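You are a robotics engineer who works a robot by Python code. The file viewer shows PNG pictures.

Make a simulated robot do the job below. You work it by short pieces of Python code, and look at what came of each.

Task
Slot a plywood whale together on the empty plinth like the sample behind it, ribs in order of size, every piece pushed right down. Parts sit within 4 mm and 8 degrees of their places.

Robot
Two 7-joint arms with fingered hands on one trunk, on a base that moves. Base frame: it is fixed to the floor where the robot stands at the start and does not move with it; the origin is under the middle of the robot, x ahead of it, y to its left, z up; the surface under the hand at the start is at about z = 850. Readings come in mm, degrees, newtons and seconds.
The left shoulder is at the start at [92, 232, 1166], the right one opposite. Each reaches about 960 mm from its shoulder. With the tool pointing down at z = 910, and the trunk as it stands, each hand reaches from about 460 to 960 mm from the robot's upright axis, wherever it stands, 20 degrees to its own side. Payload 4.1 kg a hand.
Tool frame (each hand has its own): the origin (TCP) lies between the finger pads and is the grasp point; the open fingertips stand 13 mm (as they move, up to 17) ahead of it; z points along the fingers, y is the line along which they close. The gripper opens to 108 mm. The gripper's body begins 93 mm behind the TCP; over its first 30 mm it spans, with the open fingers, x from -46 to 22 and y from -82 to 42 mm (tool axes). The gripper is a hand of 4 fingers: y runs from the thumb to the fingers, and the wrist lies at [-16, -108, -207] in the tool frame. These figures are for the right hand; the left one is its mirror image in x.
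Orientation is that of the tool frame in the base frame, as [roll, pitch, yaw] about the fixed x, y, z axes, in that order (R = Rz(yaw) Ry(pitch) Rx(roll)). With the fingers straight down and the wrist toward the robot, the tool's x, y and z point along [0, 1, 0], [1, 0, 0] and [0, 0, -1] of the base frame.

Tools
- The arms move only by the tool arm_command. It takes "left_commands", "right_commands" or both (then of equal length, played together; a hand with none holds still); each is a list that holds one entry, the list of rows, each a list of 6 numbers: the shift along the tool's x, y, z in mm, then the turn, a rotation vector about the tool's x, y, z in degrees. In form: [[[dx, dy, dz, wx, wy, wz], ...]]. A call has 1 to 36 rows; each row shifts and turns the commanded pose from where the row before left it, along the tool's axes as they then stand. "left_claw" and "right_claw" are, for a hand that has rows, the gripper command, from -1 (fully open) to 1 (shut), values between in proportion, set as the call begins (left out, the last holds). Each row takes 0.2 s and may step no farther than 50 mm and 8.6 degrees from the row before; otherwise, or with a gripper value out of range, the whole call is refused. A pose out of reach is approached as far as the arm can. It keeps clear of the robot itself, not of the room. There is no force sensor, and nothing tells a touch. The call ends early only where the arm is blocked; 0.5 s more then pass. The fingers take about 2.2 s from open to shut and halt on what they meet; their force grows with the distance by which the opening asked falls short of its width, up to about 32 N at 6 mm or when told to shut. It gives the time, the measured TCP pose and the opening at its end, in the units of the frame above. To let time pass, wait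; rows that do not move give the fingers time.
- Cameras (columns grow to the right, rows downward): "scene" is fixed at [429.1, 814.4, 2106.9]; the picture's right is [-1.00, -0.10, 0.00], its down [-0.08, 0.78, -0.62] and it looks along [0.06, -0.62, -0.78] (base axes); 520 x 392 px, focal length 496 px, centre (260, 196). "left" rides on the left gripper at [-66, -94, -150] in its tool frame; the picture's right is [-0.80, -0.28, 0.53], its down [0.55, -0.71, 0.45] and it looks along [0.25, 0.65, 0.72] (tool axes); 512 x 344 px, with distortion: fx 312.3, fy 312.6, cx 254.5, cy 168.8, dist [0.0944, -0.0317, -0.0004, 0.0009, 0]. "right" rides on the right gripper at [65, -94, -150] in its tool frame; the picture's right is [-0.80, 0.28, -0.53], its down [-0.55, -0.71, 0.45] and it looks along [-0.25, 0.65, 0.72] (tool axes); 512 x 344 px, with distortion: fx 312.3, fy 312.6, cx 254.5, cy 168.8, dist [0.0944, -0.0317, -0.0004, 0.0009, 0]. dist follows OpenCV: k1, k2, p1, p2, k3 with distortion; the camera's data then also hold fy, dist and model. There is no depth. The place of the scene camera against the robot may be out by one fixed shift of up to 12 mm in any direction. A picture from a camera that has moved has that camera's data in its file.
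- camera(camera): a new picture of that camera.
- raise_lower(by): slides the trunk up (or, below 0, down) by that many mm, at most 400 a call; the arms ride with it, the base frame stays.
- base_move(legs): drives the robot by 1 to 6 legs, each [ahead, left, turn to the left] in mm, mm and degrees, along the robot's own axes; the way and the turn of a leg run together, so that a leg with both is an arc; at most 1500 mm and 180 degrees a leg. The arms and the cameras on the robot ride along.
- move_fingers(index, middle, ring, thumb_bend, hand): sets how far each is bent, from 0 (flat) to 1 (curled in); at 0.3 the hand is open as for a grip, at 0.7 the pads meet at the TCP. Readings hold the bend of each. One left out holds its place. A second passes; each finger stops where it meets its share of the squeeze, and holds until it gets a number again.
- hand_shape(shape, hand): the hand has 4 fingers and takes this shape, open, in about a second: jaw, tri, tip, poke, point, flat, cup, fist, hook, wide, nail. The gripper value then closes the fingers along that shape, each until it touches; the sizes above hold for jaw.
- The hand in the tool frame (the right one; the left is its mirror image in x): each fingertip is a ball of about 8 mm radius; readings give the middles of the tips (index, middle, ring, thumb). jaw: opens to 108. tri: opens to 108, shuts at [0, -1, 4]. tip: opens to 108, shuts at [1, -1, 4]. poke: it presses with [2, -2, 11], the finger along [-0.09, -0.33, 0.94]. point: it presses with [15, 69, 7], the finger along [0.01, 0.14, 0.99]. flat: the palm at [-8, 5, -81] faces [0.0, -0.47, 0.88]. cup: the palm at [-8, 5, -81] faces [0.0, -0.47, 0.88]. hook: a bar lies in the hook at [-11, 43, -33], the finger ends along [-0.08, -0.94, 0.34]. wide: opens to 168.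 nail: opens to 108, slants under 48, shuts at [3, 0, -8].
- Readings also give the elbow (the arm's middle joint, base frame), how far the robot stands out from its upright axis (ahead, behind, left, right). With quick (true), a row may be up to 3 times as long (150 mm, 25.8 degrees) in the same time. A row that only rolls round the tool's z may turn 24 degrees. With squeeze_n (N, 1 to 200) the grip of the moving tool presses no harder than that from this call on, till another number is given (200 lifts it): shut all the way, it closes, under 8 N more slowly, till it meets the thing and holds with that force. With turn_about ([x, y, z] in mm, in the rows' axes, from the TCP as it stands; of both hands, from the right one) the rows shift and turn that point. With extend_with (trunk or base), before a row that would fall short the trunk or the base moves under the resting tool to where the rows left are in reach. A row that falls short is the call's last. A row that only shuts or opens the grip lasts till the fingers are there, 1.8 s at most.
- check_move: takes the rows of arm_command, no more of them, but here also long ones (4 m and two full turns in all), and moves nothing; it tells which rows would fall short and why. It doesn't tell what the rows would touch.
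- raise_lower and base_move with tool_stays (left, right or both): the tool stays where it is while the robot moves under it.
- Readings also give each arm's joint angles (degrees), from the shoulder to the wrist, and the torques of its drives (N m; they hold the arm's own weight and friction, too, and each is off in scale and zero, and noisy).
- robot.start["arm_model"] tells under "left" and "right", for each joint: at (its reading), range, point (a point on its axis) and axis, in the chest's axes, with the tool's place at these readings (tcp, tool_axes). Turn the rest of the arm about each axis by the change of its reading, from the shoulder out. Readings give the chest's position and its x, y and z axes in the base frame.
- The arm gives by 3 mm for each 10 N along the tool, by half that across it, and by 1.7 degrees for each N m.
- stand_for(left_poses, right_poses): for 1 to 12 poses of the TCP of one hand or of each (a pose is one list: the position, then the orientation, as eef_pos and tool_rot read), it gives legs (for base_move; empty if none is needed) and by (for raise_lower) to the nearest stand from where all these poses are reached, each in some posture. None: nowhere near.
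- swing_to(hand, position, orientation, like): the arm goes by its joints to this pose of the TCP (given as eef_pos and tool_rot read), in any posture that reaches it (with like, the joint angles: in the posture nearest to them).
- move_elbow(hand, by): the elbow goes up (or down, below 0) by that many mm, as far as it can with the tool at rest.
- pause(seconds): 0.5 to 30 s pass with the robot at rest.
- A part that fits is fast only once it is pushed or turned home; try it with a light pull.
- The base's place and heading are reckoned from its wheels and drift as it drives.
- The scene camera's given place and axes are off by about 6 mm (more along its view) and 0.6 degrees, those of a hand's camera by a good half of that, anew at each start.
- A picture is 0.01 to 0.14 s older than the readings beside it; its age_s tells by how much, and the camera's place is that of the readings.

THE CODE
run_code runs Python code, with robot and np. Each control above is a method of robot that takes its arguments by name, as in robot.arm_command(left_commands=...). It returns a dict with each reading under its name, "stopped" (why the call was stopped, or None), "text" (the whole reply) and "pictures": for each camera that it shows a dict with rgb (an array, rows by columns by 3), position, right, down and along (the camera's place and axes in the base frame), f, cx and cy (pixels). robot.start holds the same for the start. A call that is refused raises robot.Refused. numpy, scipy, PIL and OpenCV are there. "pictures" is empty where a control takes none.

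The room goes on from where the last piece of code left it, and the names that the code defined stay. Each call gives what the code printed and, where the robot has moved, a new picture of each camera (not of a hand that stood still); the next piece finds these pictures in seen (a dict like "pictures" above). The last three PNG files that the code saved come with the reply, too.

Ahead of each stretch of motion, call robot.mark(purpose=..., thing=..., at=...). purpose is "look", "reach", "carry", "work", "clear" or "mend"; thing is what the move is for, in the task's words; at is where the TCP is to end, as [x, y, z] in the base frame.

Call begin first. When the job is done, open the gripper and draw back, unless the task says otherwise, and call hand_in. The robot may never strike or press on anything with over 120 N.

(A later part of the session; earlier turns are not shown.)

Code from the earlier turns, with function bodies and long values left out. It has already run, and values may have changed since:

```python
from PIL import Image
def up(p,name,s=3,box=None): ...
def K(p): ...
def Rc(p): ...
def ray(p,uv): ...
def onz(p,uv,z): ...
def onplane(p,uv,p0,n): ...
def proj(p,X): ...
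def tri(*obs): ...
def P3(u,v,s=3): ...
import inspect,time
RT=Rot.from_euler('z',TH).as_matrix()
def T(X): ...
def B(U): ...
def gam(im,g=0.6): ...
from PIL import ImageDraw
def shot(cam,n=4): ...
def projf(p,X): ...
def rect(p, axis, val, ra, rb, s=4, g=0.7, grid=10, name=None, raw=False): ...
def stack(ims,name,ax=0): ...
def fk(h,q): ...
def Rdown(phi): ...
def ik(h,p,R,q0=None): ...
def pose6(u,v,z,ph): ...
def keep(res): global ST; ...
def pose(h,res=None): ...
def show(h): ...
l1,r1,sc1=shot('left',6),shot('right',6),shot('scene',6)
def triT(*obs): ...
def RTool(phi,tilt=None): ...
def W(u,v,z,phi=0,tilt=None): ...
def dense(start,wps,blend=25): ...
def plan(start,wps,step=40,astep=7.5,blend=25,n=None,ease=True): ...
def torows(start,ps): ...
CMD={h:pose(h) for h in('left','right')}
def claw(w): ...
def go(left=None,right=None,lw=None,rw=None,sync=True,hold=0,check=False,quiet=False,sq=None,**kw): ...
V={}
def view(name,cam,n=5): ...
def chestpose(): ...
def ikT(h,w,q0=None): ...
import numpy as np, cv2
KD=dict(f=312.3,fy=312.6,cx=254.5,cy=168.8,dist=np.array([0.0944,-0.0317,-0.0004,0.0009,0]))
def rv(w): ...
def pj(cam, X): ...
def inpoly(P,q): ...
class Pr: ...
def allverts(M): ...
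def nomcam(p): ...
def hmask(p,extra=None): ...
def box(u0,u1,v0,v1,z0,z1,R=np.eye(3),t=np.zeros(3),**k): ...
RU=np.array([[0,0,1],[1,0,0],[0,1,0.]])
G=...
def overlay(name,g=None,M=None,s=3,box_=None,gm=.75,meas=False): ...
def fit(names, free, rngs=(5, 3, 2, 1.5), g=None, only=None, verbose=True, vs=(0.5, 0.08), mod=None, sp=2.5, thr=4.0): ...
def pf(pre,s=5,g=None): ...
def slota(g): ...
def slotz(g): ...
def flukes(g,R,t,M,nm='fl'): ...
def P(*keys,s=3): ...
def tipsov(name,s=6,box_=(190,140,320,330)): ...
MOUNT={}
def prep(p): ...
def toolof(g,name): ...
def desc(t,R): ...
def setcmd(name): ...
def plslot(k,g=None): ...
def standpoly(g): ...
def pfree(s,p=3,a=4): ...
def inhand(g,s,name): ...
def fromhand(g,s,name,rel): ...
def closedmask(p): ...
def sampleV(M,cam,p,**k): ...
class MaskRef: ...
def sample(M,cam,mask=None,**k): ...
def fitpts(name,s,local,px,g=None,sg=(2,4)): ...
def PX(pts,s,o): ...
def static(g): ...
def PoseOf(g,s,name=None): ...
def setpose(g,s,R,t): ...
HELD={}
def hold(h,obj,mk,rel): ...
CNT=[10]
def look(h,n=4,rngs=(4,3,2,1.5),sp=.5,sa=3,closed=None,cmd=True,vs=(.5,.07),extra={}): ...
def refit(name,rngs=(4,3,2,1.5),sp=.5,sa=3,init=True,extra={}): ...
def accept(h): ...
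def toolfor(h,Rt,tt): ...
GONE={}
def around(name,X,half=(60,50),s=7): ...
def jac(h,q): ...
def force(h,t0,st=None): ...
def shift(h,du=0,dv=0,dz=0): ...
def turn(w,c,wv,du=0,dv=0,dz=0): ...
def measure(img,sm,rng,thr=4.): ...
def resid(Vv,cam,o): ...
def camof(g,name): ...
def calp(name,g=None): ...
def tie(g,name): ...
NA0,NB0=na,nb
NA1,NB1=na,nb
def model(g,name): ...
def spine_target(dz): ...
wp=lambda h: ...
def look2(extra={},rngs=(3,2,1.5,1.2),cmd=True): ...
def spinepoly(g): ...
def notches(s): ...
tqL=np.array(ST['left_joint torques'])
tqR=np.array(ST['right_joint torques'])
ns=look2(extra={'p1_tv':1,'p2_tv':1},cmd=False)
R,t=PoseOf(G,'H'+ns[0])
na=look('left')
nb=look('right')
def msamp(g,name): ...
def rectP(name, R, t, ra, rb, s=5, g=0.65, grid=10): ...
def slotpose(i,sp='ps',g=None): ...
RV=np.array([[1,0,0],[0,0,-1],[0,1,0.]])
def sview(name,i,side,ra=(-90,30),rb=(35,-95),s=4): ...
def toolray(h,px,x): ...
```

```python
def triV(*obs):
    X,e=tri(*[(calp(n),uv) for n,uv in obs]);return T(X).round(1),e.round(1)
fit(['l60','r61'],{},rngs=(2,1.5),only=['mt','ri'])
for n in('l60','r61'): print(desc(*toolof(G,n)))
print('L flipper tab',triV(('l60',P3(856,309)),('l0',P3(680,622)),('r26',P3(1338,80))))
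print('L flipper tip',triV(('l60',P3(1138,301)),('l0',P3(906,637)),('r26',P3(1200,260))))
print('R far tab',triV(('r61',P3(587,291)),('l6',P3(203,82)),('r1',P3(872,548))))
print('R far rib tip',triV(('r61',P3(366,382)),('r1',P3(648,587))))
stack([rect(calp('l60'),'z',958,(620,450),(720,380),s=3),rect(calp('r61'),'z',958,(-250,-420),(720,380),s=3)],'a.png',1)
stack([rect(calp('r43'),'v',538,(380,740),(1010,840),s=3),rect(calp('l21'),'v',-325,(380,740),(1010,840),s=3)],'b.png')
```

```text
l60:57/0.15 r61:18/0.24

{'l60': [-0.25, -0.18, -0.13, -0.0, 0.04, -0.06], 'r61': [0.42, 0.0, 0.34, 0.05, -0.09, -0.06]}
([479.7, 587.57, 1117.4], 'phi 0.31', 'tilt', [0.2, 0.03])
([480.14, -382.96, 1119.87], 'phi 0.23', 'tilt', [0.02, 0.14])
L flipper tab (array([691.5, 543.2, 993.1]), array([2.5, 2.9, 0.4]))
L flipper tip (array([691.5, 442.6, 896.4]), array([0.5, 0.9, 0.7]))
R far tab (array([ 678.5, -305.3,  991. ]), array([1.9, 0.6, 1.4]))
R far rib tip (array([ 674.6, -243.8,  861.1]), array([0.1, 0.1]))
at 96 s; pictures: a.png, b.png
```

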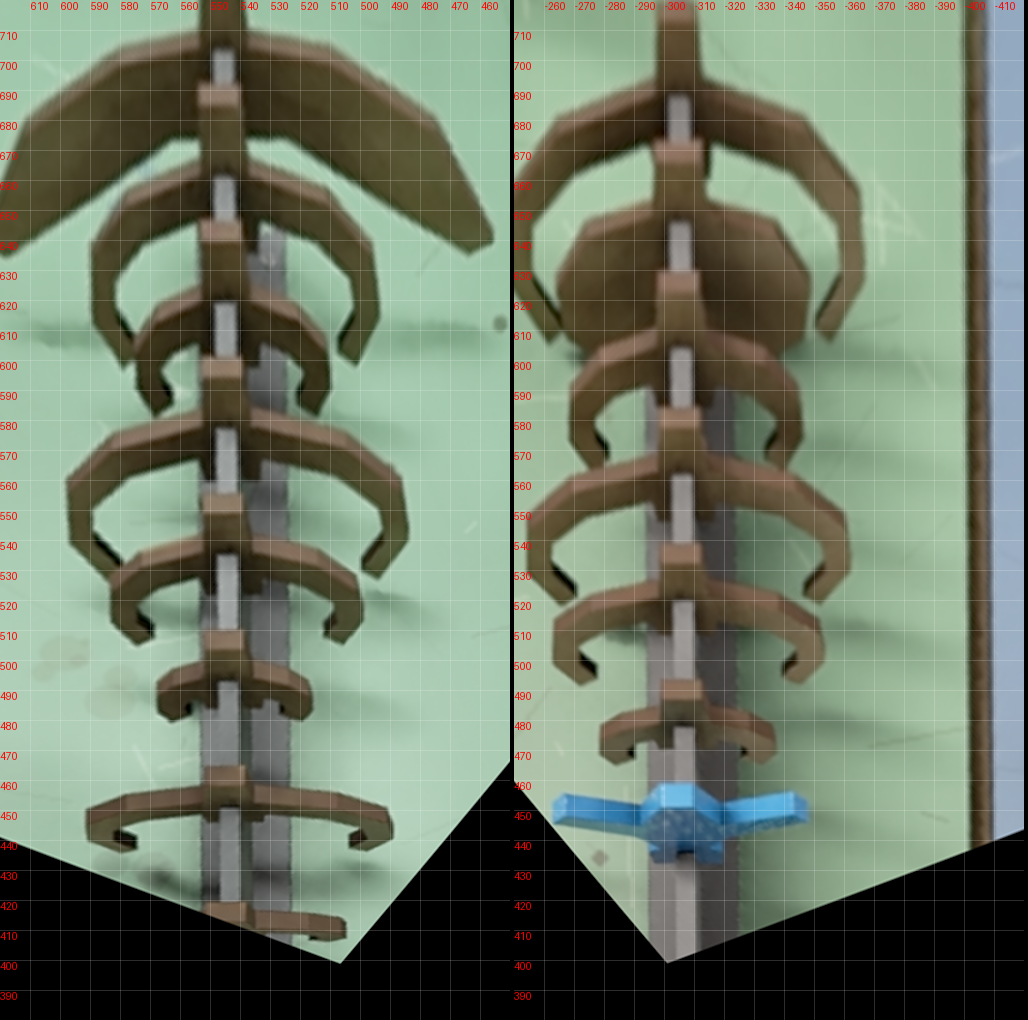

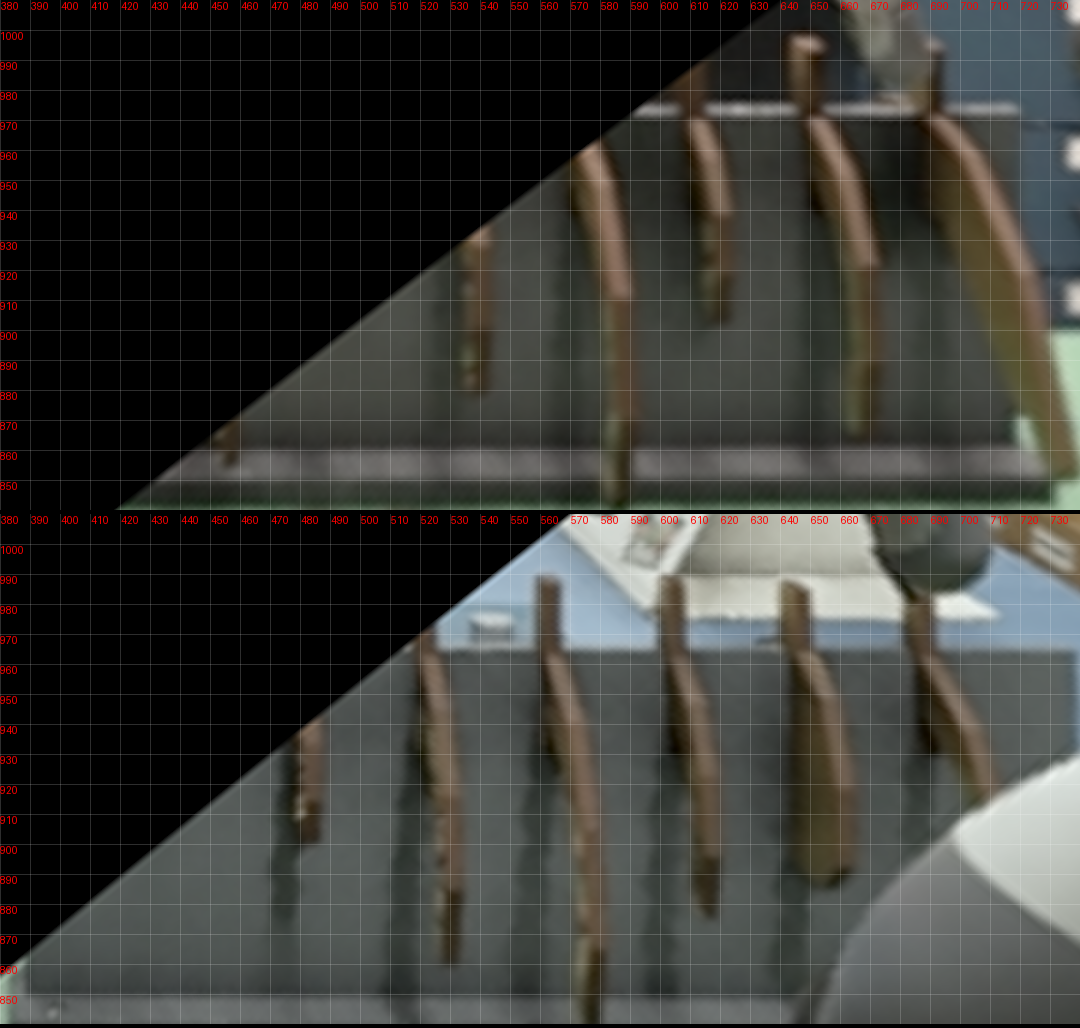

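```python
def rview(name,u,v,ra=(85,-85),rb=(30,-125),s=3): return rectP(name,RU,np.array([u-2.9,v,971.]),ra,rb,s,g=.7)
stack([rview('l60',691,544,ra=(115,-115),rb=(30,-90),s=4),rview('r61',640,-307,ra=(60,-60),rb=(30,-90),s=4)],'a.png',1)
stack([rview('l60',571,543,s=4.4),rview('r61',680,-307,s=4.4)],'b.png',1)
stack([rview('l60',611,543,ra=(60,-60),rb=(30,-90),s=4.4),rview('r61',600,-307,ra=(60,-60),rb=(30,-90),s=4.4),rview('r61',480,-308,ra=(45,-45),rb=(30,-90),s=4.4)],'c.png',1)
```

```text
at 96 s; pictures: a.png, b.png, c.png
```

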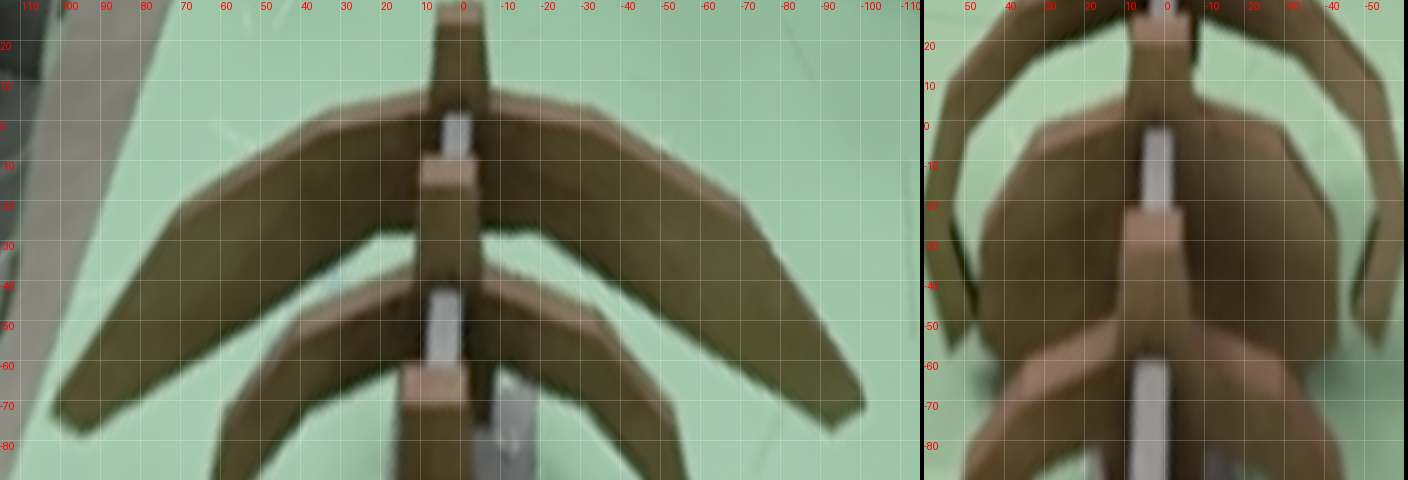

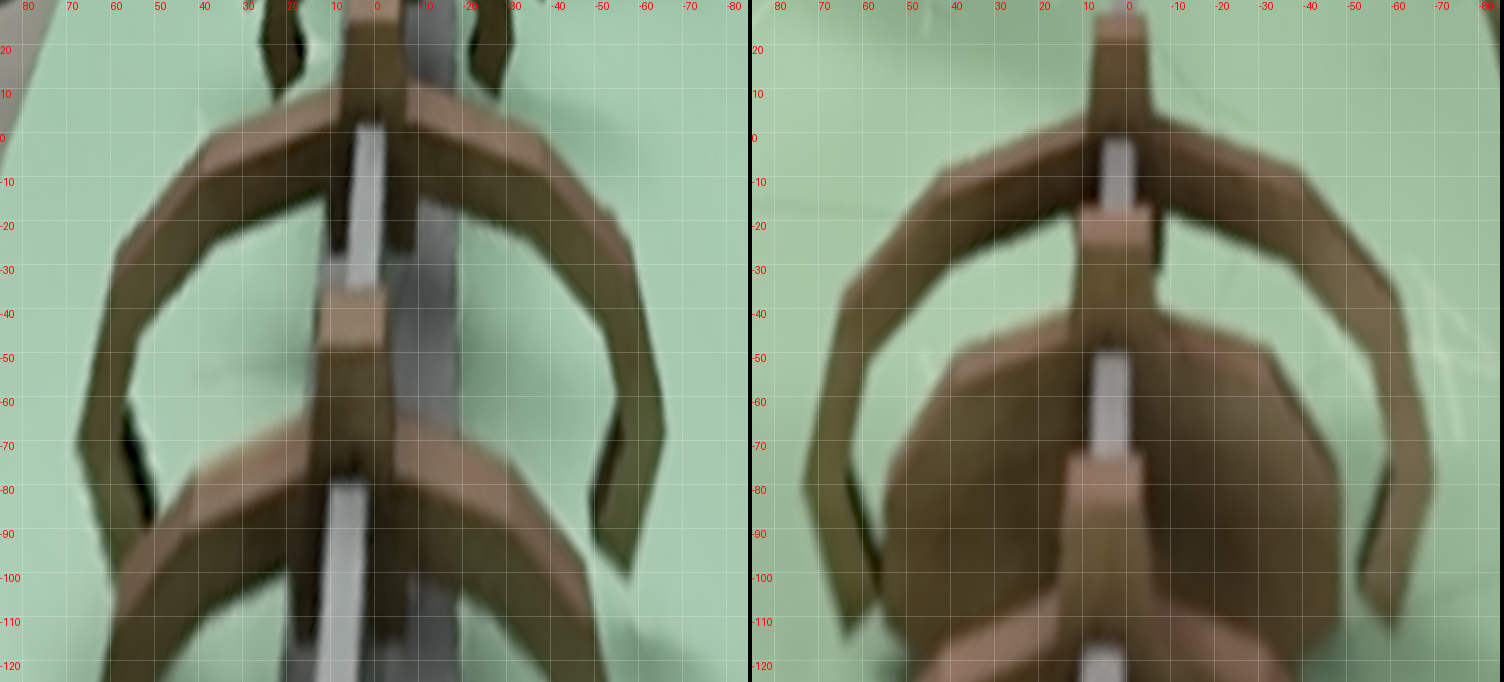

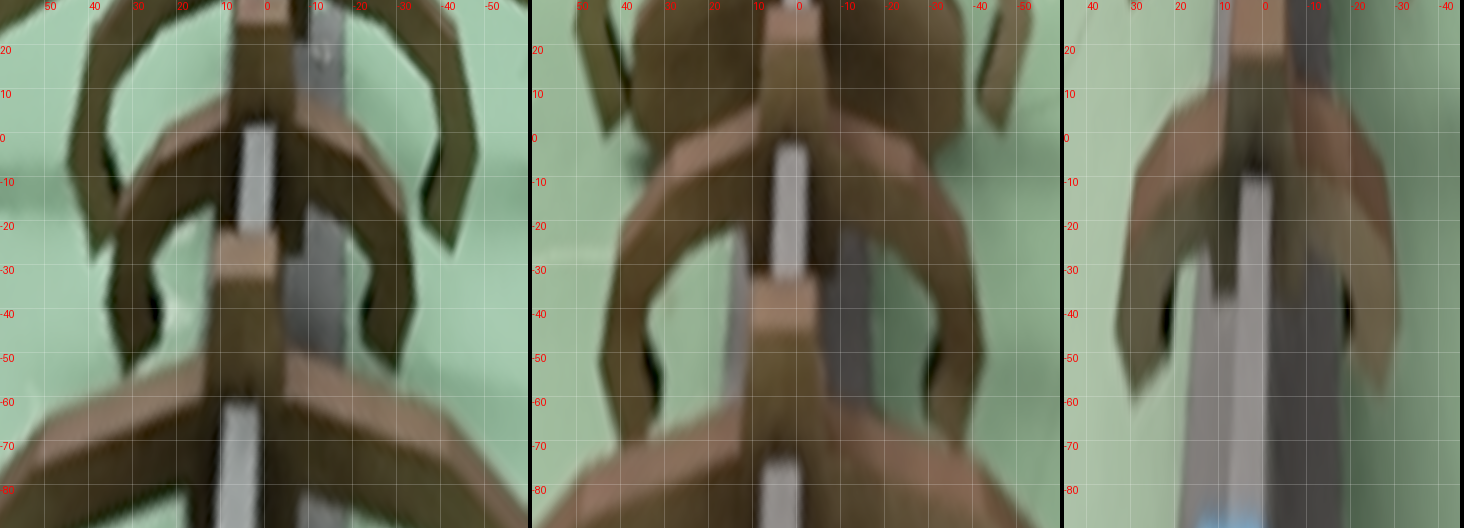

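```python
PCS={'L0':(411,39),'L1':(451,58),'L2':(491,27),'L3':(531,47),'L4':(571,66.5),'L5':(611,35),'L6':(651,54),'L7':(691,'fin'),
     'R0':(440,'spout'),'R1':(480,31),'R2':(520,51),'R3':(560,62),'R4':(600,43),'R5':(640,'skull'),'R6':(680,70)}
big=[(38,-11.5),(58.5,-35),(66.5,-71),(56.5,-104),(50,-95),(56.5,-62),(53,-46),(35,-26)];sm_=[(20,-6),(31,-20),(35,-40),(30,-57),(23,-49),(26,-33),(24,-28),(18,-21.5)]
for i,(a,b) in enumerate(zip(big,sm_)):
    for j,c in enumerate('ab'):
        sl=(a[j]-b[j])/31.5;G['rb_%d%s'%(i,c)]=b[j]+sl*15;G['rs_%d%s'%(i,c)]=sl*20
G.update(tb_h=22,tb_wt=6,tb_wb=7.5,tb_pw=10,tb_pb=-18,tb_pw2=9.5,tb_pl=30.5)
SHP={'fin':[(33,-5),(70,-27),(101.5,-74),(94,-80),(20,-30.5)],'skull':[(30,-7),(44,-27),(44,-50),(31,-63),(12,-63)],
     'spout':[(3,66),(10,38),(29,50),(33,41),(13,20),(8,0),(11,-6),(10,-30.5)]}
for k,L in SHP.items():
    for i,(a,b) in enumerate(L): G['%s_%da'%(k,i)]=a;G['%s_%db'%(k,i)]=b
def piecepoly(g,kind,W=None):
    w=g['sh_w'];c=1.1;pl=g['tb_pl'];tab=[(g['tb_wt'],g['tb_h']),(g['tb_wb'],0)]
    slot=lambda pl:[(w+c,-pl),(w,-pl+2.5),(w,-16)]
    if kind=='rib':
        s=(W-50)/20;Q=[(g['rb_%da'%i]+s*g['rs_%da'%i],g['rb_%db'%i]+s*g['rs_%db'%i]) for i in range(8)]
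        H=tab+Q+[(g['tb_pw'],g['tb_pb']),(g['tb_pw2'],-pl)]+slot(pl)
    else:
        Q=[(g['%s_%da'%(kind,i)],g['%s_%db'%(kind,i)]) for i in range(len(SHP[kind]))]
        H=(tab if kind!='spout' else [])+Q+slot(-Q[-1][1])
    return H+[(-a,b) for a,b in H[::-1]]
G.update(rkL_u=551,rkL_v=544.3,rkL_z=972.5,rkL_a=.6,rkR_u=560,rkR_v=-304.7,rkR_z=970,rkR_a=.4,rk_w=2.9,rk_l=170,rk_bw=19,rk_bz=857,rk_p=40)
KIND={}
for k,(u,w) in PCS.items():
    KIND[k]='rib' if not isinstance(w,str) else w
    if KIND[k]=='rib': G['W'+k]=w
    G['d%s_u'%k]=0;G['d%s_tu'%k]=0;G['d%s_tv'%k]=0;G['d%s_a'%k]=0
def rackpose(g,k):
    s='rk'+k[0];R,t=PoseOf(g,s);i=int(k[1])-(3.5 if k[0]=='L' else 3)
    return R@rv([g['d%s_tv'%k],g['d%s_tu'%k],g['d%s_a'%k]]),t+R@[i*g['rk_p']+g['d%s_u'%k],0,0]
def piecepose(g,k,name):
    ov=V[name].get('ov',{})
    if k in ov: return PoseOf(g,k,name)
    return rackpose(g,k)
_model=model
def model(g,name):
    M=_model(g,name)
    for s in'LR':
        R,t=PoseOf(g,'rk'+s);h=t[2];t=np.r_[t[:2],0]
        M['rkw'+s]=box(-g['rk_l'],g['rk_l'],-g['rk_w'],g['rk_w'],g['rk_bz'],h,R,t,sides='t',skip=(1,3))
        M['rkb'+s]=box(-g['rk_l'],g['rk_l'],-g['rk_bw'],g['rk_bw'],g['zt'],g['rk_bz'],R,t,sides='t',skip=(1,3))
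    for k in PCS:
        R,t=piecepose(g,k,name)
        if R is not None: M['pc'+k]=Pr(piecepoly(g,KIND[k],g.get('W'+k)),g['th'],R@RU,t)
    return M
def mrack(g,name):
    M={}
    for s in'LR':
        R,t=PoseOf(g,'rk'+s);h=t[2];t=np.r_[t[:2],0]
        M['rkw'+s]=box(-g['rk_l'],g['rk_l'],-g['rk_w'],g['rk_w'],g['rk_bz'],h,R,t,sides='t',skip=(1,3))
        M['rkb'+s]=box(-g['rk_l'],g['rk_l'],-g['rk_bw'],g['rk_bw'],g['zt'],g['rk_bz'],R,t,sides='t',skip=(1,3))
    for k in PCS:
        R,t=piecepose(g,k,name)
        if R is not None: M['pc'+k]=Pr(piecepoly(g,KIND[k],g.get('W'+k)),g['th'],R@RU,t)
    return M
rn=['l60','r61','l0','r1','r26','r43','l6','l21']
fit(rn,P('rkL','rkR',s=3),rngs=(5,4,3,2),vs=None,mod=mrack,only=['pc','rkw'])
overlay('l60',s=4,box_=(250,80,512,344)).save('a.png');overlay('r61',s=4,box_=(0,70,240,320)).save('b.png')
```

```text
l60:1053/0.38 r61:1068/0.42 l0:199/0.22 r1:443/0.29 r26:200/0.33 r43:171/0.31 l6:198/0.30 l21:206/0.30
rkL_u=552.19(0.07), rkL_v=543.66(0.07), rkL_z=971.88(0.16), rkL_a=0.52(0.04), rkR_u=558.14(0.07), rkR_v=-306.23(0.06), rkR_z=971.41(0.15), rkR_a=0.46(0.04)
at 96 s; pictures: a.png, b.png
```

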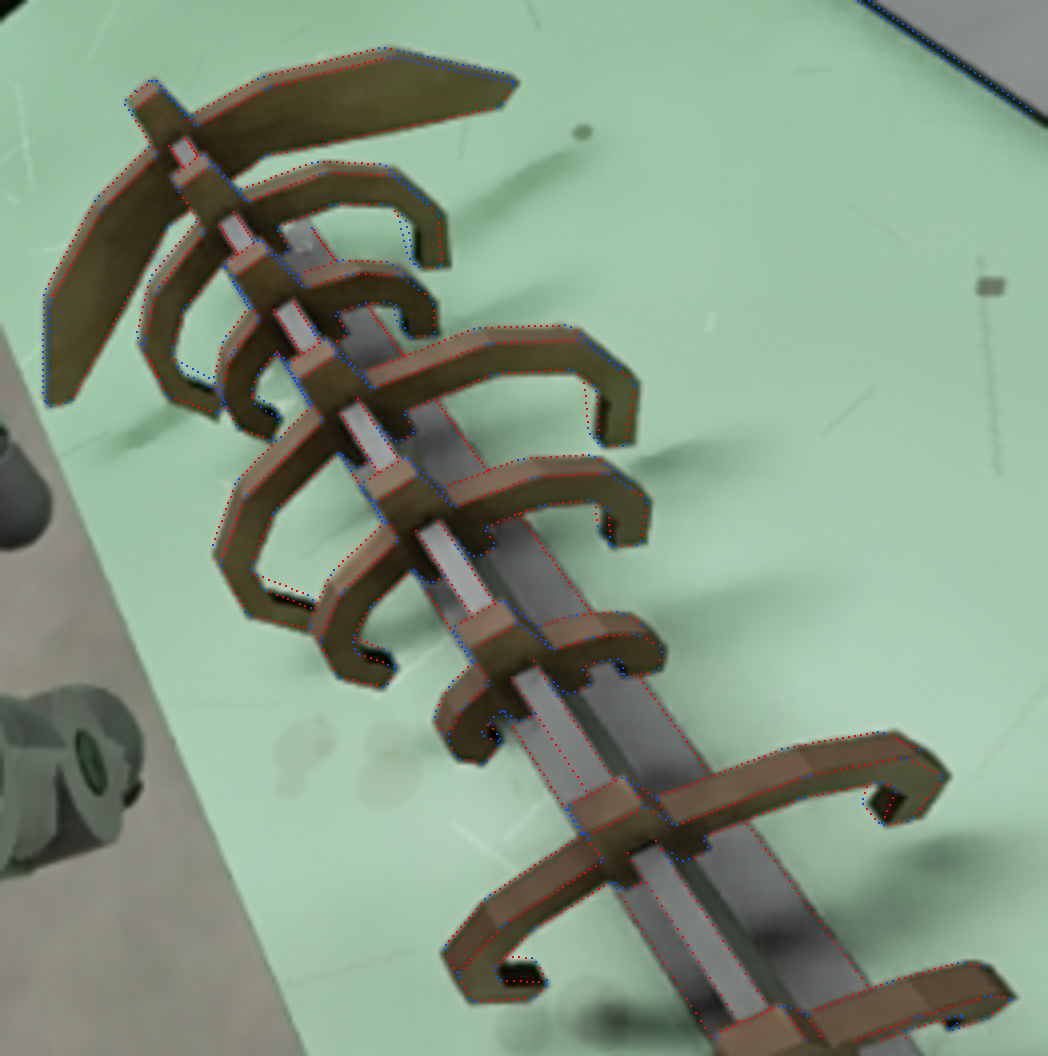

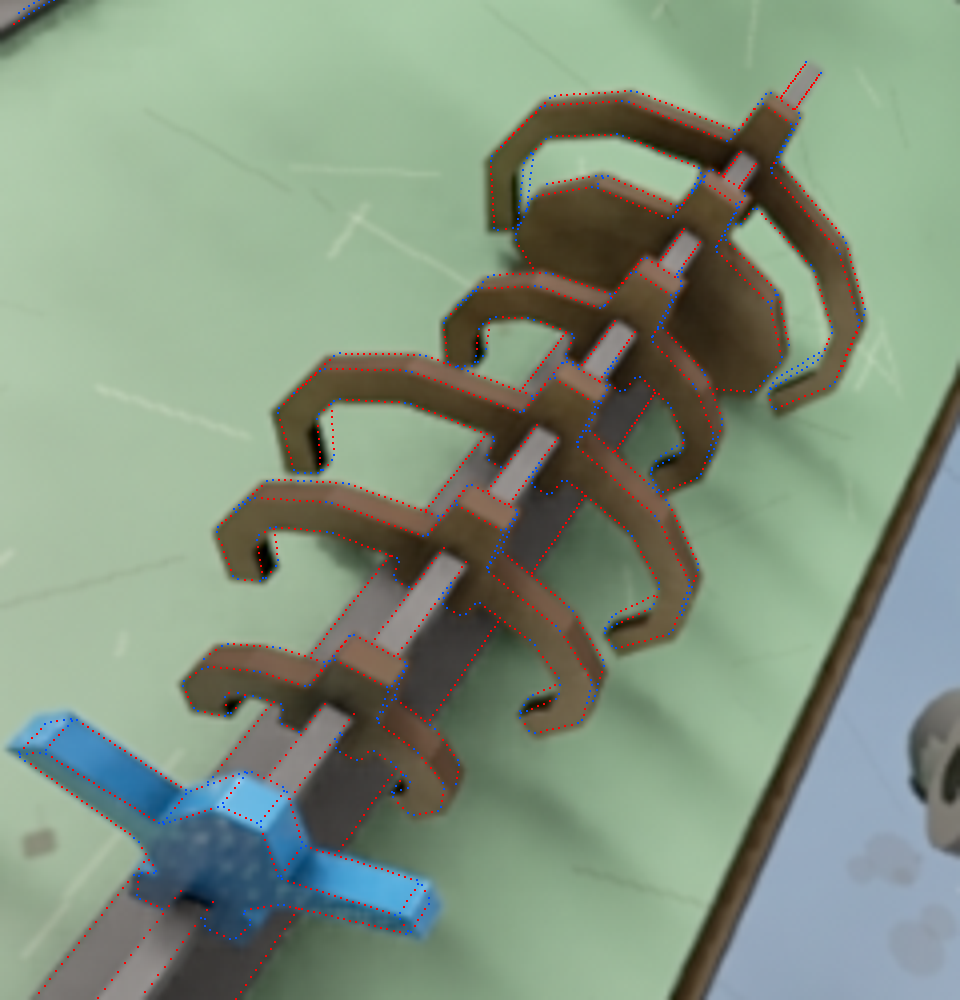

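```python
G['rb_4a']+=1.2;G['rs_4a']+=1;G['rb_5a']+=1.8;G['rs_5a']+=1.2;G['rb_6a']+=.5
ribs=[k for k in PCS if KIND[k]=='rib']
fr={**P('rkL','rkR',s=2),**P('rb_','fin_','skull_','spout_',s=2),**P('rs_',s=1),**P('tb_',s=1),'rb_2a':(50,.01),'rs_2a':(20,.01),**{'W'+k:2 for k in ribs},'rk_bw':2,'rk_bz':1,'rk_p':.2,**{'d%s_tu'%k:(0,.7) for k in PCS},**{'d%s_tv'%k:(0,.5) for k in PCS},**{'d%s_a'%k:(0,.7) for k in PCS}}
t0=time.time();sd=fit(rn,fr,rngs=(2.5,1.5,1.2),vs=None,mod=mrack,verbose=False,sp=2);print(time.time()-t0)
print({k:round(float(G[k]),1) for k in fr if k[:2] in('rk','tb') or k[0]=='W'})
print({k:[round(float(G['d%s_%s'%(k,c)]),1) for c in('tu','tv','a')] for k in PCS})
order=sorted(ribs,key=lambda k:-G['W'+k]);print([(k,round(float(G['W'+k]),1)) for k in order])
SLOT={k:3+i for i,k in enumerate(order)};SLOT.update(L7=2,R5=1,R0=0)
for k in PCS: G['SW'+k]=G.get('W'+k,0)
def msamp(g,name):
    R,t=PoseOf(g,'sm');M={};M['sm']=Pr(spinepoly(g),g['th'],R@RU,t)
    for k in PCS:
        R,t=slotpose(SLOT[k],'sm',g);M['pc'+k]=Pr(piecepoly(g,KIND[k],g['SW'+k]),g['th'],R@rv([0,0,90])@RU,t)
    return M
sn_=['l0','l1','l2','r0','r2','r22','r24','l3']
fit(sn_,{**pfree('sm',1,.2),**{'SW'+k:3 for k in ribs}},rngs=(2.5,1.5),vs=None,mod=msamp,verbose=False)
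print([round(float(G['SW'+k]),1) for k in order])
overlay('r0',M=msamp(G,'r0'),s=5,box_=(30,0,300,200)).save('a.png');overlay('l0',M=msamp(G,'l0'),s=5,box_=(270,0,512,140)).save('b.png')
```

```text
51.33319330215454
{'rkL_u': 552.1, 'rkL_v': 543.6, 'rkL_z': 972.1, 'rkL_a': 0.5, 'rkR_u': 558.2, 'rkR_v': -306.3, 'rkR_z': 971.4, 'rkR_a': 0.4, 'tb_h': 22.8, 'tb_wt': 6.0, 'tb_wb': 8.0, 'tb_pw': 10.6, 'tb_pb': -18.2, 'tb_pw2': 10.1, 'tb_pl': 31.0, 'WL0': 39.7, 'WL1': 59.7, 'WL2': 27.8, 'WL3': 47.8, 'WL4': 67.6, 'WL5': 35.8, 'WL6': 55.7, 'WR1': 31.9, 'WR2': 52.0, 'WR3': 64.0, 'WR4': 44.1, 'WR6': 72.0, 'rk_bw': 20.1, 'rk_bz': 857.7, 'rk_p': 39.9}
{'L0': [0.3, -0.1, 0.2], 'L1': [0.1, -0.0, -0.0], 'L2': [0.0, -0.1, 0.0], 'L3': [-0.0, -0.0, 0.0], 'L4': [0.1, -0.1, -0.1], 'L5': [-0.0, -0.1, -0.2], 'L6': [-0.0, -0.1, -0.2], 'L7': [0.3, -0.0, -0.1], 'R0': [-0.4, 0.1, -0.1], 'R1': [0.3, -0.0, -0.1], 'R2': [0.1, -0.0, -0.1], 'R3': [-0.0, -0.0, -0.1], 'R4': [-0.1, 0.0, -0.1], 'R5': [0.2, -0.1, -0.2], 'R6': [-0.1, -0.0, -0.0]}
[('R6', 72.0), ('L4', 67.6), ('R3', 64.0), ('L1', 59.7), ('L6', 55.7), ('R2', 52.0), ('L3', 47.8), ('R4', 44.1), ('L0', 39.7), ('L5', 35.8), ('R1', 31.9), ('L2', 27.8)]
[72.0, 68.1, 64.2, 60.1, 56.2, 52.1, 48.2, 44.2, 40.1, 36.1, 32.0, 28.3]
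at 96 s; pictures: a.png, b.png
```

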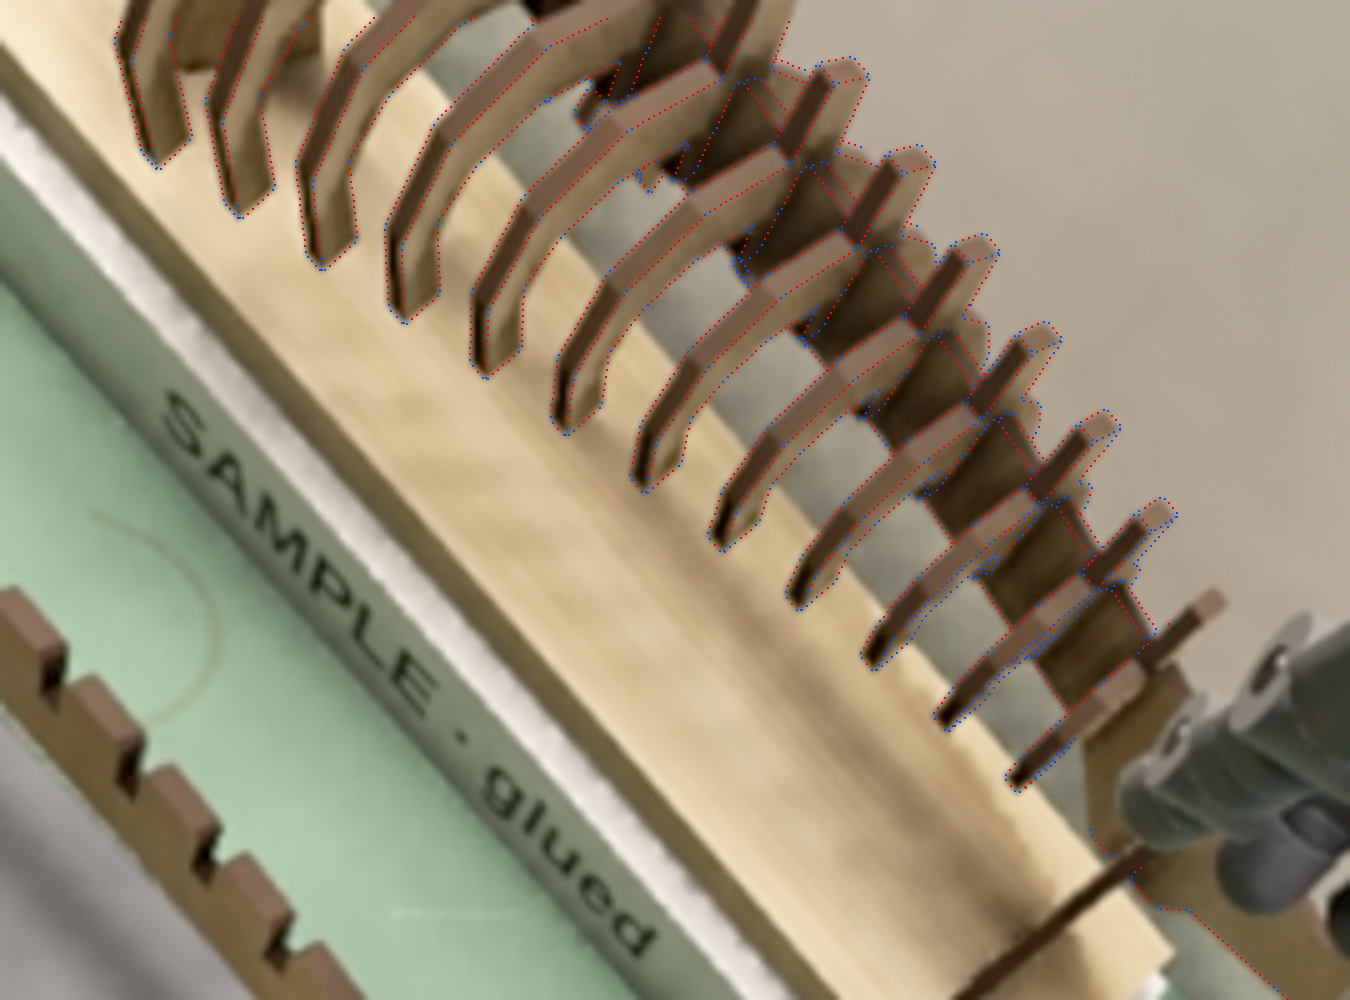

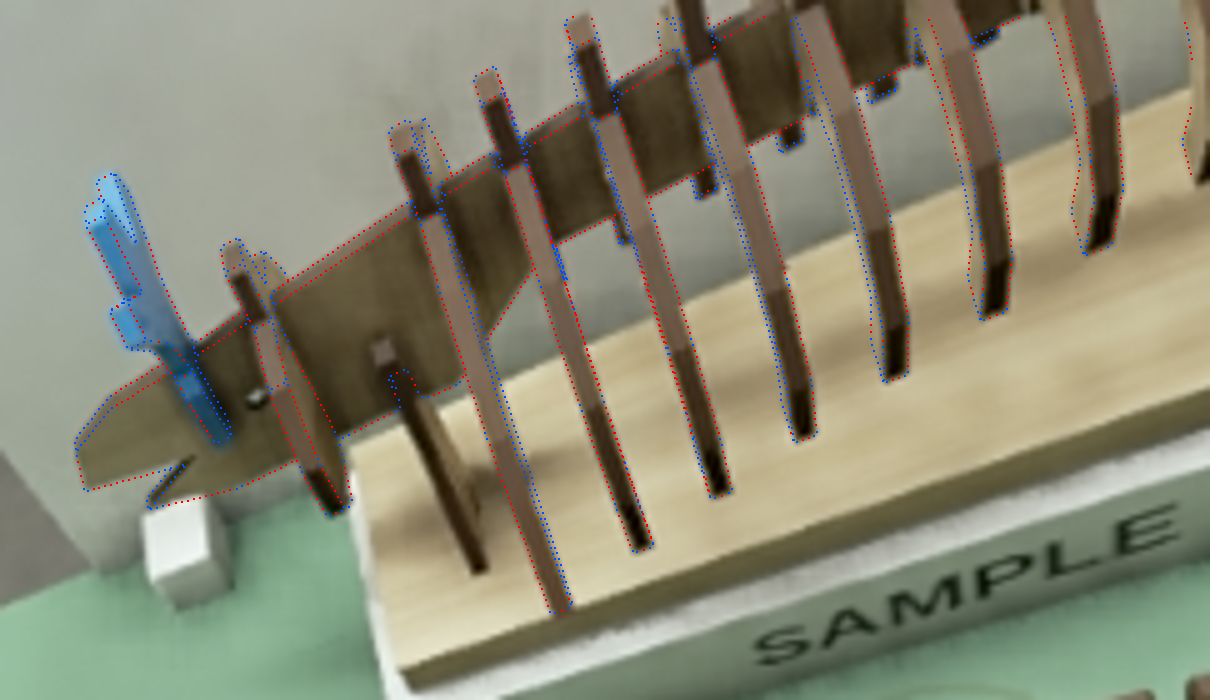

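```python
for k in PCS:
    for c in('tu','tv','a'): G['d%s_%s'%(k,c)]=0
setcmd('l60');setcmd('r61')
GB=16.0   # ball centre above the piece's origin
def grasp_pose(k,dz=0,gb=None):
    R,t=rackpose(G,k);gb=gb or (GB if KIND[k]!='spout' else 30);a=G['rk'+k[0]+'_a']
    return W(*(t+R@[GY[k[0]],GX[k[0]],gb+3.5+dz]),a)
GY={'L':1.,'R':1.};GX={'L':0.,'R':0.}
robot.mark(purpose='reach',thing='smallest rib',at=grasp_pose('L2')[0].tolist())
go(left=[grasp_pose('L2',70),grasp_pose('L2',28)],right=[grasp_pose('R5',90),grasp_pose('R5',28)],lw=18,rw=18,blend=35)
print(ST['left_fingertips'],ST['right_fingertips'])
na=look('left');nb=look('right')
stack([tipsov(na,s=4,box_=(190,140,380,330)),tipsov(nb,s=4,box_=(130,140,320,330))],'a.png',1)
```

```text
left seen [479.7, 587.57, 1117.4] phi 0.31 tilt [0.2, 0.03] vs cmd [-0.3, -2.43, -2.6]
right seen [480.14, -382.96, 1119.87] phi 0.23 tilt [0.02, 0.14] vs cmd [0.14, 2.04, -0.13]
left T [494.26, 543.95, 1018.9] phi 0.40 zaxis [-0.0, 0.0017, -1.0] w 15.7 q [61.4, 93.1, -59.2, 116.8, 71.6, -57.5, 48.4] stop None
right T [639.26, -307.61, 1013.7] phi 0.10 zaxis [-0.0035, -0.0035, -1.0] w 20.4 q [96.0, 72.3, -101.5, 88.2, 83.4, -44.2, 42.7] stop None
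[[0.3, 16.0, 5.0], [9.6, -4.5, -50.4], [26.9, -7.2, -60.7], [1.3, -18.1, 2.6]] [[1.0, 15.7, 3.9], [-8.7, -4.0, -50.6], [-27.1, -8.2, -59.1], [0.9, -17.9, 3.2]]
left seen [493.91, 542.53, 1019.55] phi 0.33 tilt [0.05, 0.21] vs cmd [0.65, -0.56, -0.06]
right seen [639.63, -307.68, 1013.92] phi 0.21 tilt [-0.17, -0.16] vs cmd [0.59, -1.96, -4.95]
Traceback (most recent call last):
  File "code62", line 14, in <module>
    stack([tipsov(na,s=4,box_=(190,140,380,330)),tipsov(nb,s=4,box_=(130,140,320,330))],'a.png',1)
           ~~~~~~^^^^^^^^^^^^^^^^^^^^^^^^^^^^^^^
  File "code15", line 9, in tipsov
    I=overlay(name,s=s,box_=box_);d=ImageDraw.Draw(I);p=V[name];t,R=p['tool'];o,Rr=camof(G,name)
                                                                              ^^^^
ValueError: too many values to unpack (expected 2)
at 99 s; pictures: scene, right, left
```

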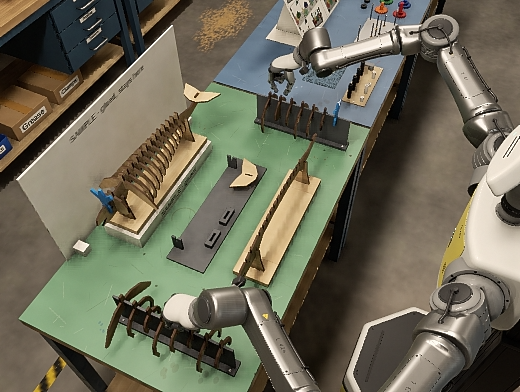

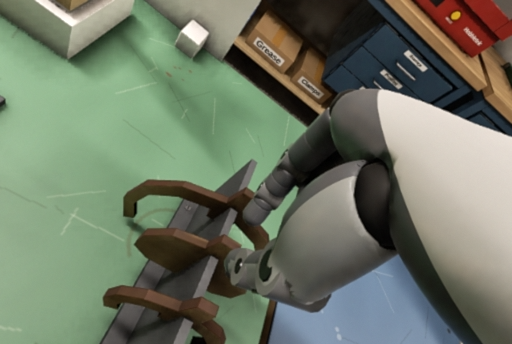

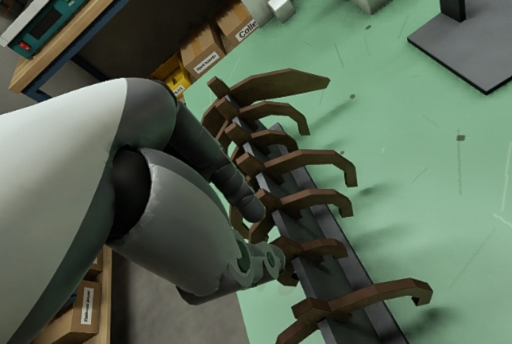

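```python
def tipsov(name,s=6,box_=(190,140,320,330)):
    I=overlay(name,s=s,box_=box_);d=ImageDraw.Draw(I);p=V[name];t,R=toolof(G,name);cm=camof(G,name);o=cm[0]
    for tip in p['st'][p['cam']+'_fingertips']:
        if tip[2]<-20: continue
        X=R@np.array(tip)+t;w=X-o;w/=np.linalg.norm(w);a=np.cross(w,[0,0,1]);a/=np.linalg.norm(a);b=np.cross(w,a)
        an=np.linspace(0,2*np.pi,40);uv=pj(cm,X+8*(np.outer(np.cos(an),a)+np.outer(np.sin(an),b)))
        d.line([tuple(q) for q in (uv-box_[:2]+.5)*s-.5],fill=(255,255,0))
    return I
fr={**P('rkL','rkR',s=2),**P('rb_','fin_','skull_',s=1),**P('rs_',s=.5),**P('tb_',s=1),'rb_2a':(50,.01),'rs_2a':(20,.01),'rk_p':.2}
for i,k in enumerate(order): G['W'+k]=72-4*i
sd=fit(['l60','r61','l0','r1','r43','l21',na,nb],fr,rngs=(2,1.5,1.2),vs=(.45,.06),verbose=False,sp=2.5)
print({k:round(float(G[k]),1) for k in fr if k[:2] in('rk','tb')});setcmd(na);setcmd(nb)
stack([tipsov(na,s=4,box_=(190,140,380,330)),tipsov(nb,s=4,box_=(110,140,300,330))],'a.png',1)
```

```text
{'rkL_u': 552.4, 'rkL_v': 544.3, 'rkL_z': 971.3, 'rkL_a': 0.5, 'rkR_u': 558.1, 'rkR_v': -306.3, 'rkR_z': 971.2, 'rkR_a': 0.4, 'tb_h': 22.8, 'tb_wt': 5.9, 'tb_wb': 8.1, 'tb_pw': 10.7, 'tb_pb': -18.4, 'tb_pw2': 10.1, 'tb_pl': 31.3, 'rk_p': 40.0}
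left seen [493.87, 543.11, 1019.15] phi 0.34 tilt [0.02, 0.13] vs cmd [-0.04, 0.58, -0.4]
right seen [639.56, -307.63, 1013.9] phi 0.19 tilt [-0.18, -0.18] vs cmd [-0.07, 0.05, -0.01]
at 99 s; pictures: a.png
```

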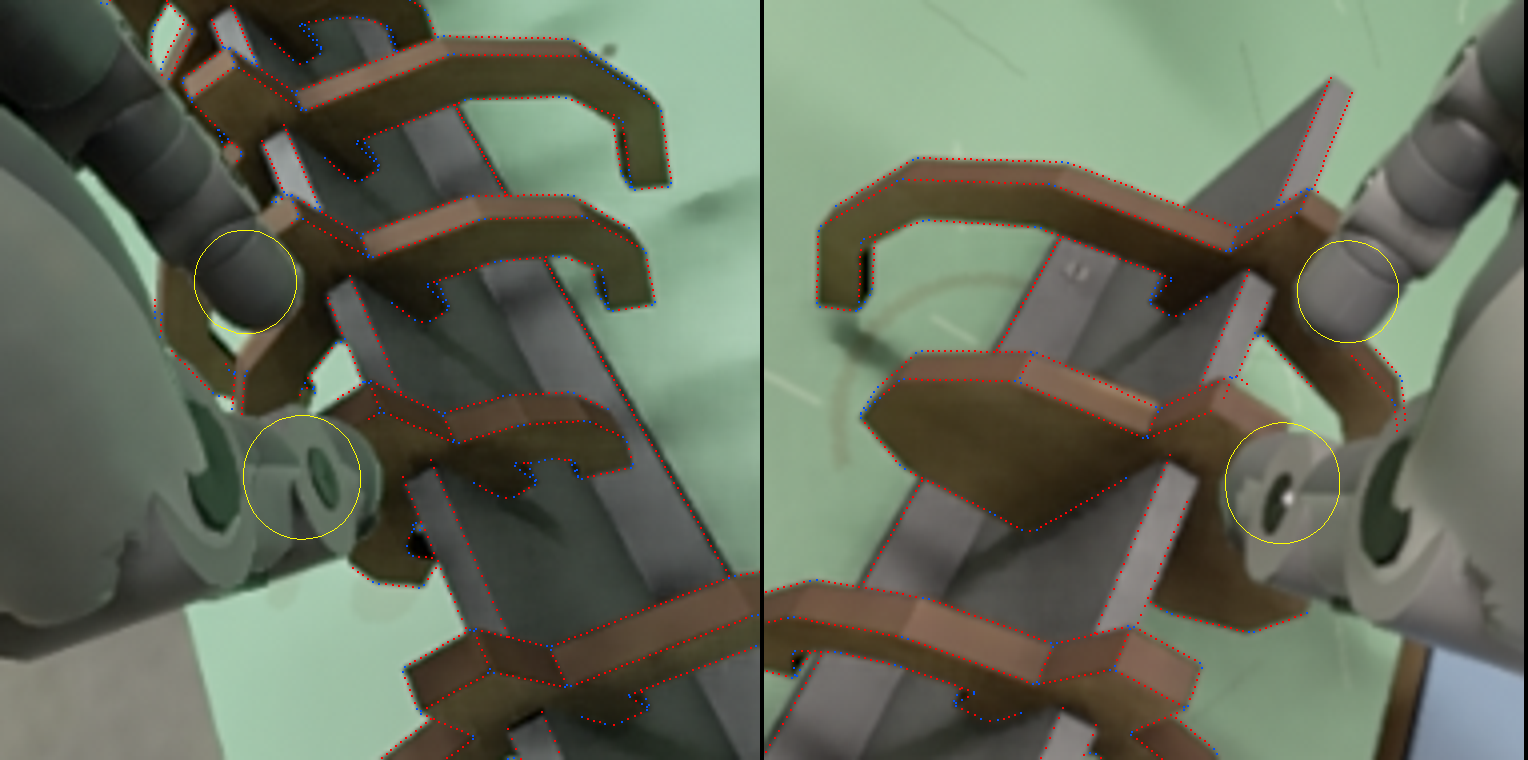

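```python
def grab(h,k,sq=10):
    go(**{h:[grasp_pose(k)]},step=15)
    res=go(**{h:[],h[0]+'w':0},sq=sq);print(res[h+'_fingertips'][0],res[h+'_fingertips'][3],res['time'])
    n=look(h,closed=True,cmd=False,n=3);t,R=toolof(G,n);Ro,to=rackpose(G,k);print(desc(t,R))
    hold(h,k,'pc'+k,(R.T@Ro,R.T@(to-t)));return n
n0=grab('left','L2')
robot.mark(purpose='carry',thing='smallest rib',at=B(slotpose(14)[1]+[0,0,20]).tolist())
go(left=[shift('left',0,0,42)],step=14)
print(ST['left_fingertips'])
n=look('left',sp=1,sa=4)
stack([overlay(k,s=6,box_=(220,170,350,300)) for k in(n0,n)],'a.png',1)
```

```text
left T [493.87, 544.45, 991.1] phi 0.20 zaxis [-0.0, 0.0017, -1.0] w 15.7 q [58.4, 92.5, -60.1, 117.2, 68.0, -54.8, 50.3] stop None
left T [493.93, 544.58, 991.0] phi 0.20 zaxis [-0.0017, -0.0, -1.0] w 0.1 q [58.3, 92.5, -60.1, 117.2, 67.9, -54.7, 50.3] stop None
[-1.8, 6.7, 4.8] [-0.7, -9.5, 3.0] 100.5
([493.5, 544.22, 990.9], 'phi 0.32', 'tilt', [-0.01, 0.02])
left T [492.55, 546.63, 1033.2] phi 0.20 zaxis [-0.0017, -0.0, -1.0] w 0.1 q [62.0, 93.7, -57.7, 116.4, 73.7, -58.8, 47.0] stop None
[[-2.9, 8.0, 4.5], [8.9, -3.6, -63.6], [27.6, -5.2, -69.9], [-1.2, -8.9, 2.8]]
left seen [492.46, 546.47, 1033.53] phi 0.31 tilt [0.04, 0.12] vs cmd [-0.99, 2.67, 0.7]
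l65 obj [492.05, 544.82, 1014.43] a,tu,tv [np.float64(-5.64), np.float64(2.63), np.float64(-0.37)] sd [0.48, 0.31, 0.73, 0.4, 0.38, 0.3] grip pt [-1.04, -0.57, 3.01]
at 102 s; pictures: scene, left, a.png
```

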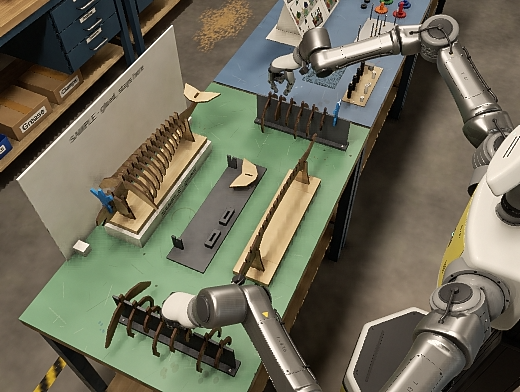

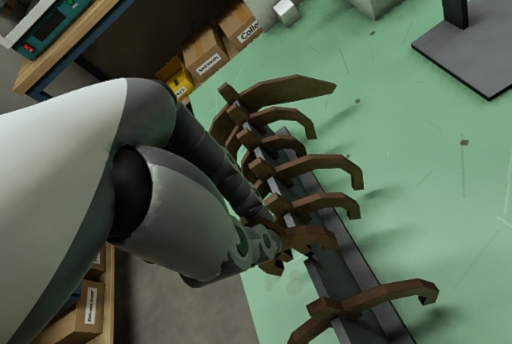

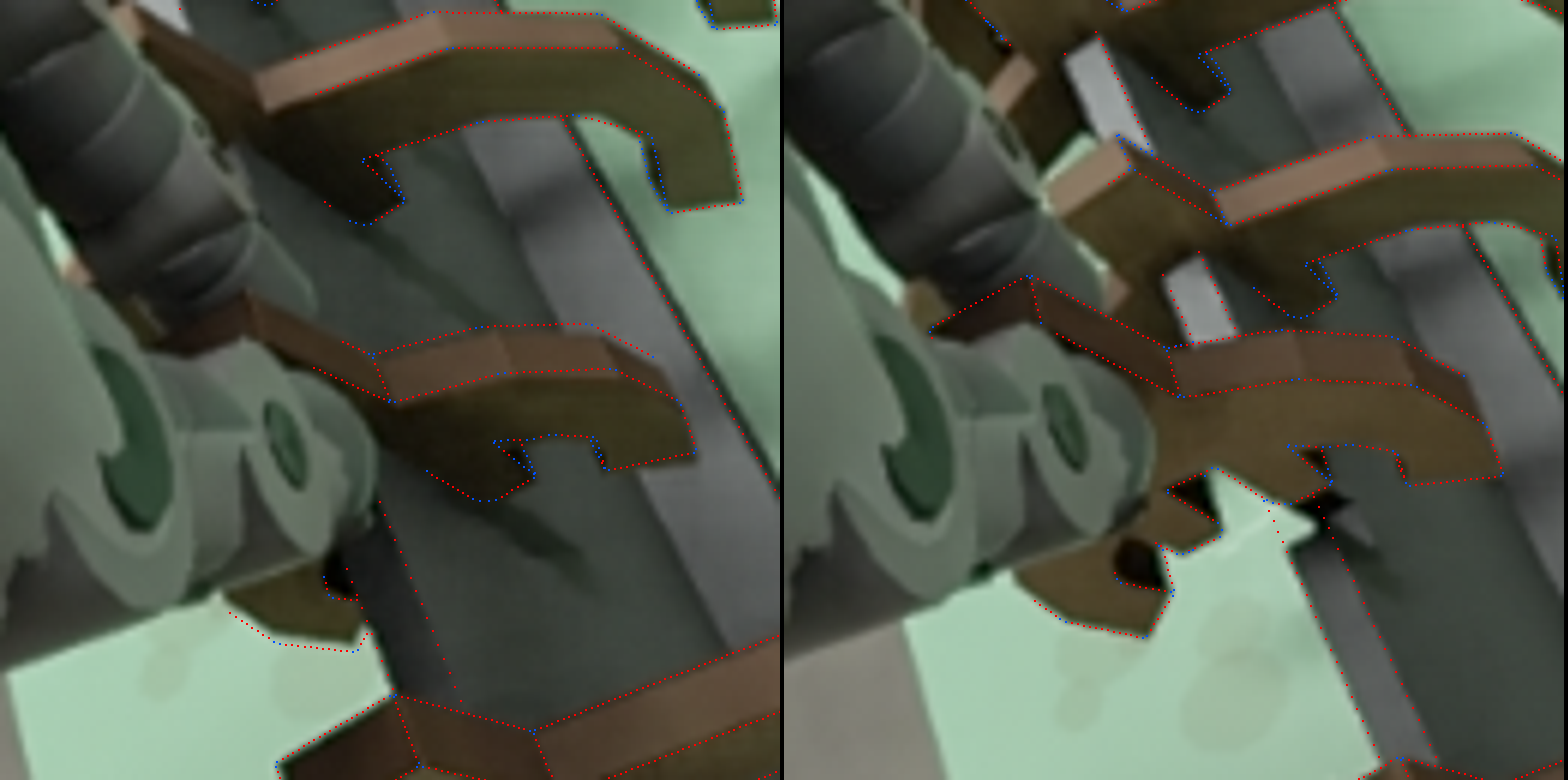

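```python
def target(k,dz=0,du=0,dv=0):
    R,t=slotpose(SLOT[k]);return rv([0,0,G['ps_a']+(-90 if k[0]=='L' else 90)]),t+[du,dv,dz]
def depth(k): return -piecepoly(G,KIND[k],G.get('W'+k))[0][1]*0-min(b for a,b in piecepoly(G,KIND[k],G.get('W'+k)))
def rehold(h):
    accept(h);H=HELD[h];hold(h,H['obj'],H['mk'],H['rel'])
rehold('left')
def carry(h,k,zo,hover=39):
    # zo: height of the piece's origin on the way
    p,R=CMD[h];Ro=RT.T@R@HELD[h]['rel'][0];to=T(p+R@HELD[h]['rel'][1]);Rt,tt=target(k)
    zr=max(zo,995+depth(k)+8)
    w=[toolfor(h,Ro,np.r_[to[:2],zr+15]),toolfor(h,Rt,np.r_[tt[:2],zo+15]),toolfor(h,Rt,tt+[0,0,hover])]
    return w
go(left=carry('left','L2',1070),blend=25)
print(ST['left_fingertips'])
n=look('left',sp=1,sa=5,rngs=(5,4,3,2,1.5,1.2))
print(slotpose(14)[1])
overlay(n,s=6,box_=(220,170,380,320)).save('a.png')
```

```text
left T [467.27, -45.0, 1054.9] phi -83.32 zaxis [0.0142, -0.0458, -0.9989] w 0.1 q [87.1, 29.3, -59.3, 96.6, 90.9, -63.4, 1.3] stop None
[[-2.6, 8.0, 4.8], [9.0, -2.1, -62.6], [27.0, -4.5, -70.8], [-1.2, -8.9, 2.8]]
left seen [466.95, -45.46, 1054.26] phi -83.36 tilt [0.83, -2.53] vs cmd [1.89, 0.59, 0.66]
l66 obj [466.43, -45.5, 1035.09] a,tu,tv [np.float64(-84.39), np.float64(-0.69), np.float64(0.77)] sd [0.37, 0.45, 0.69, 0.39, 0.37, 0.34] grip pt [0.6, -2.42, 3.5]
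[463.6 -46.7 995.5]
at 107 s; pictures: scene, left, a.png
```

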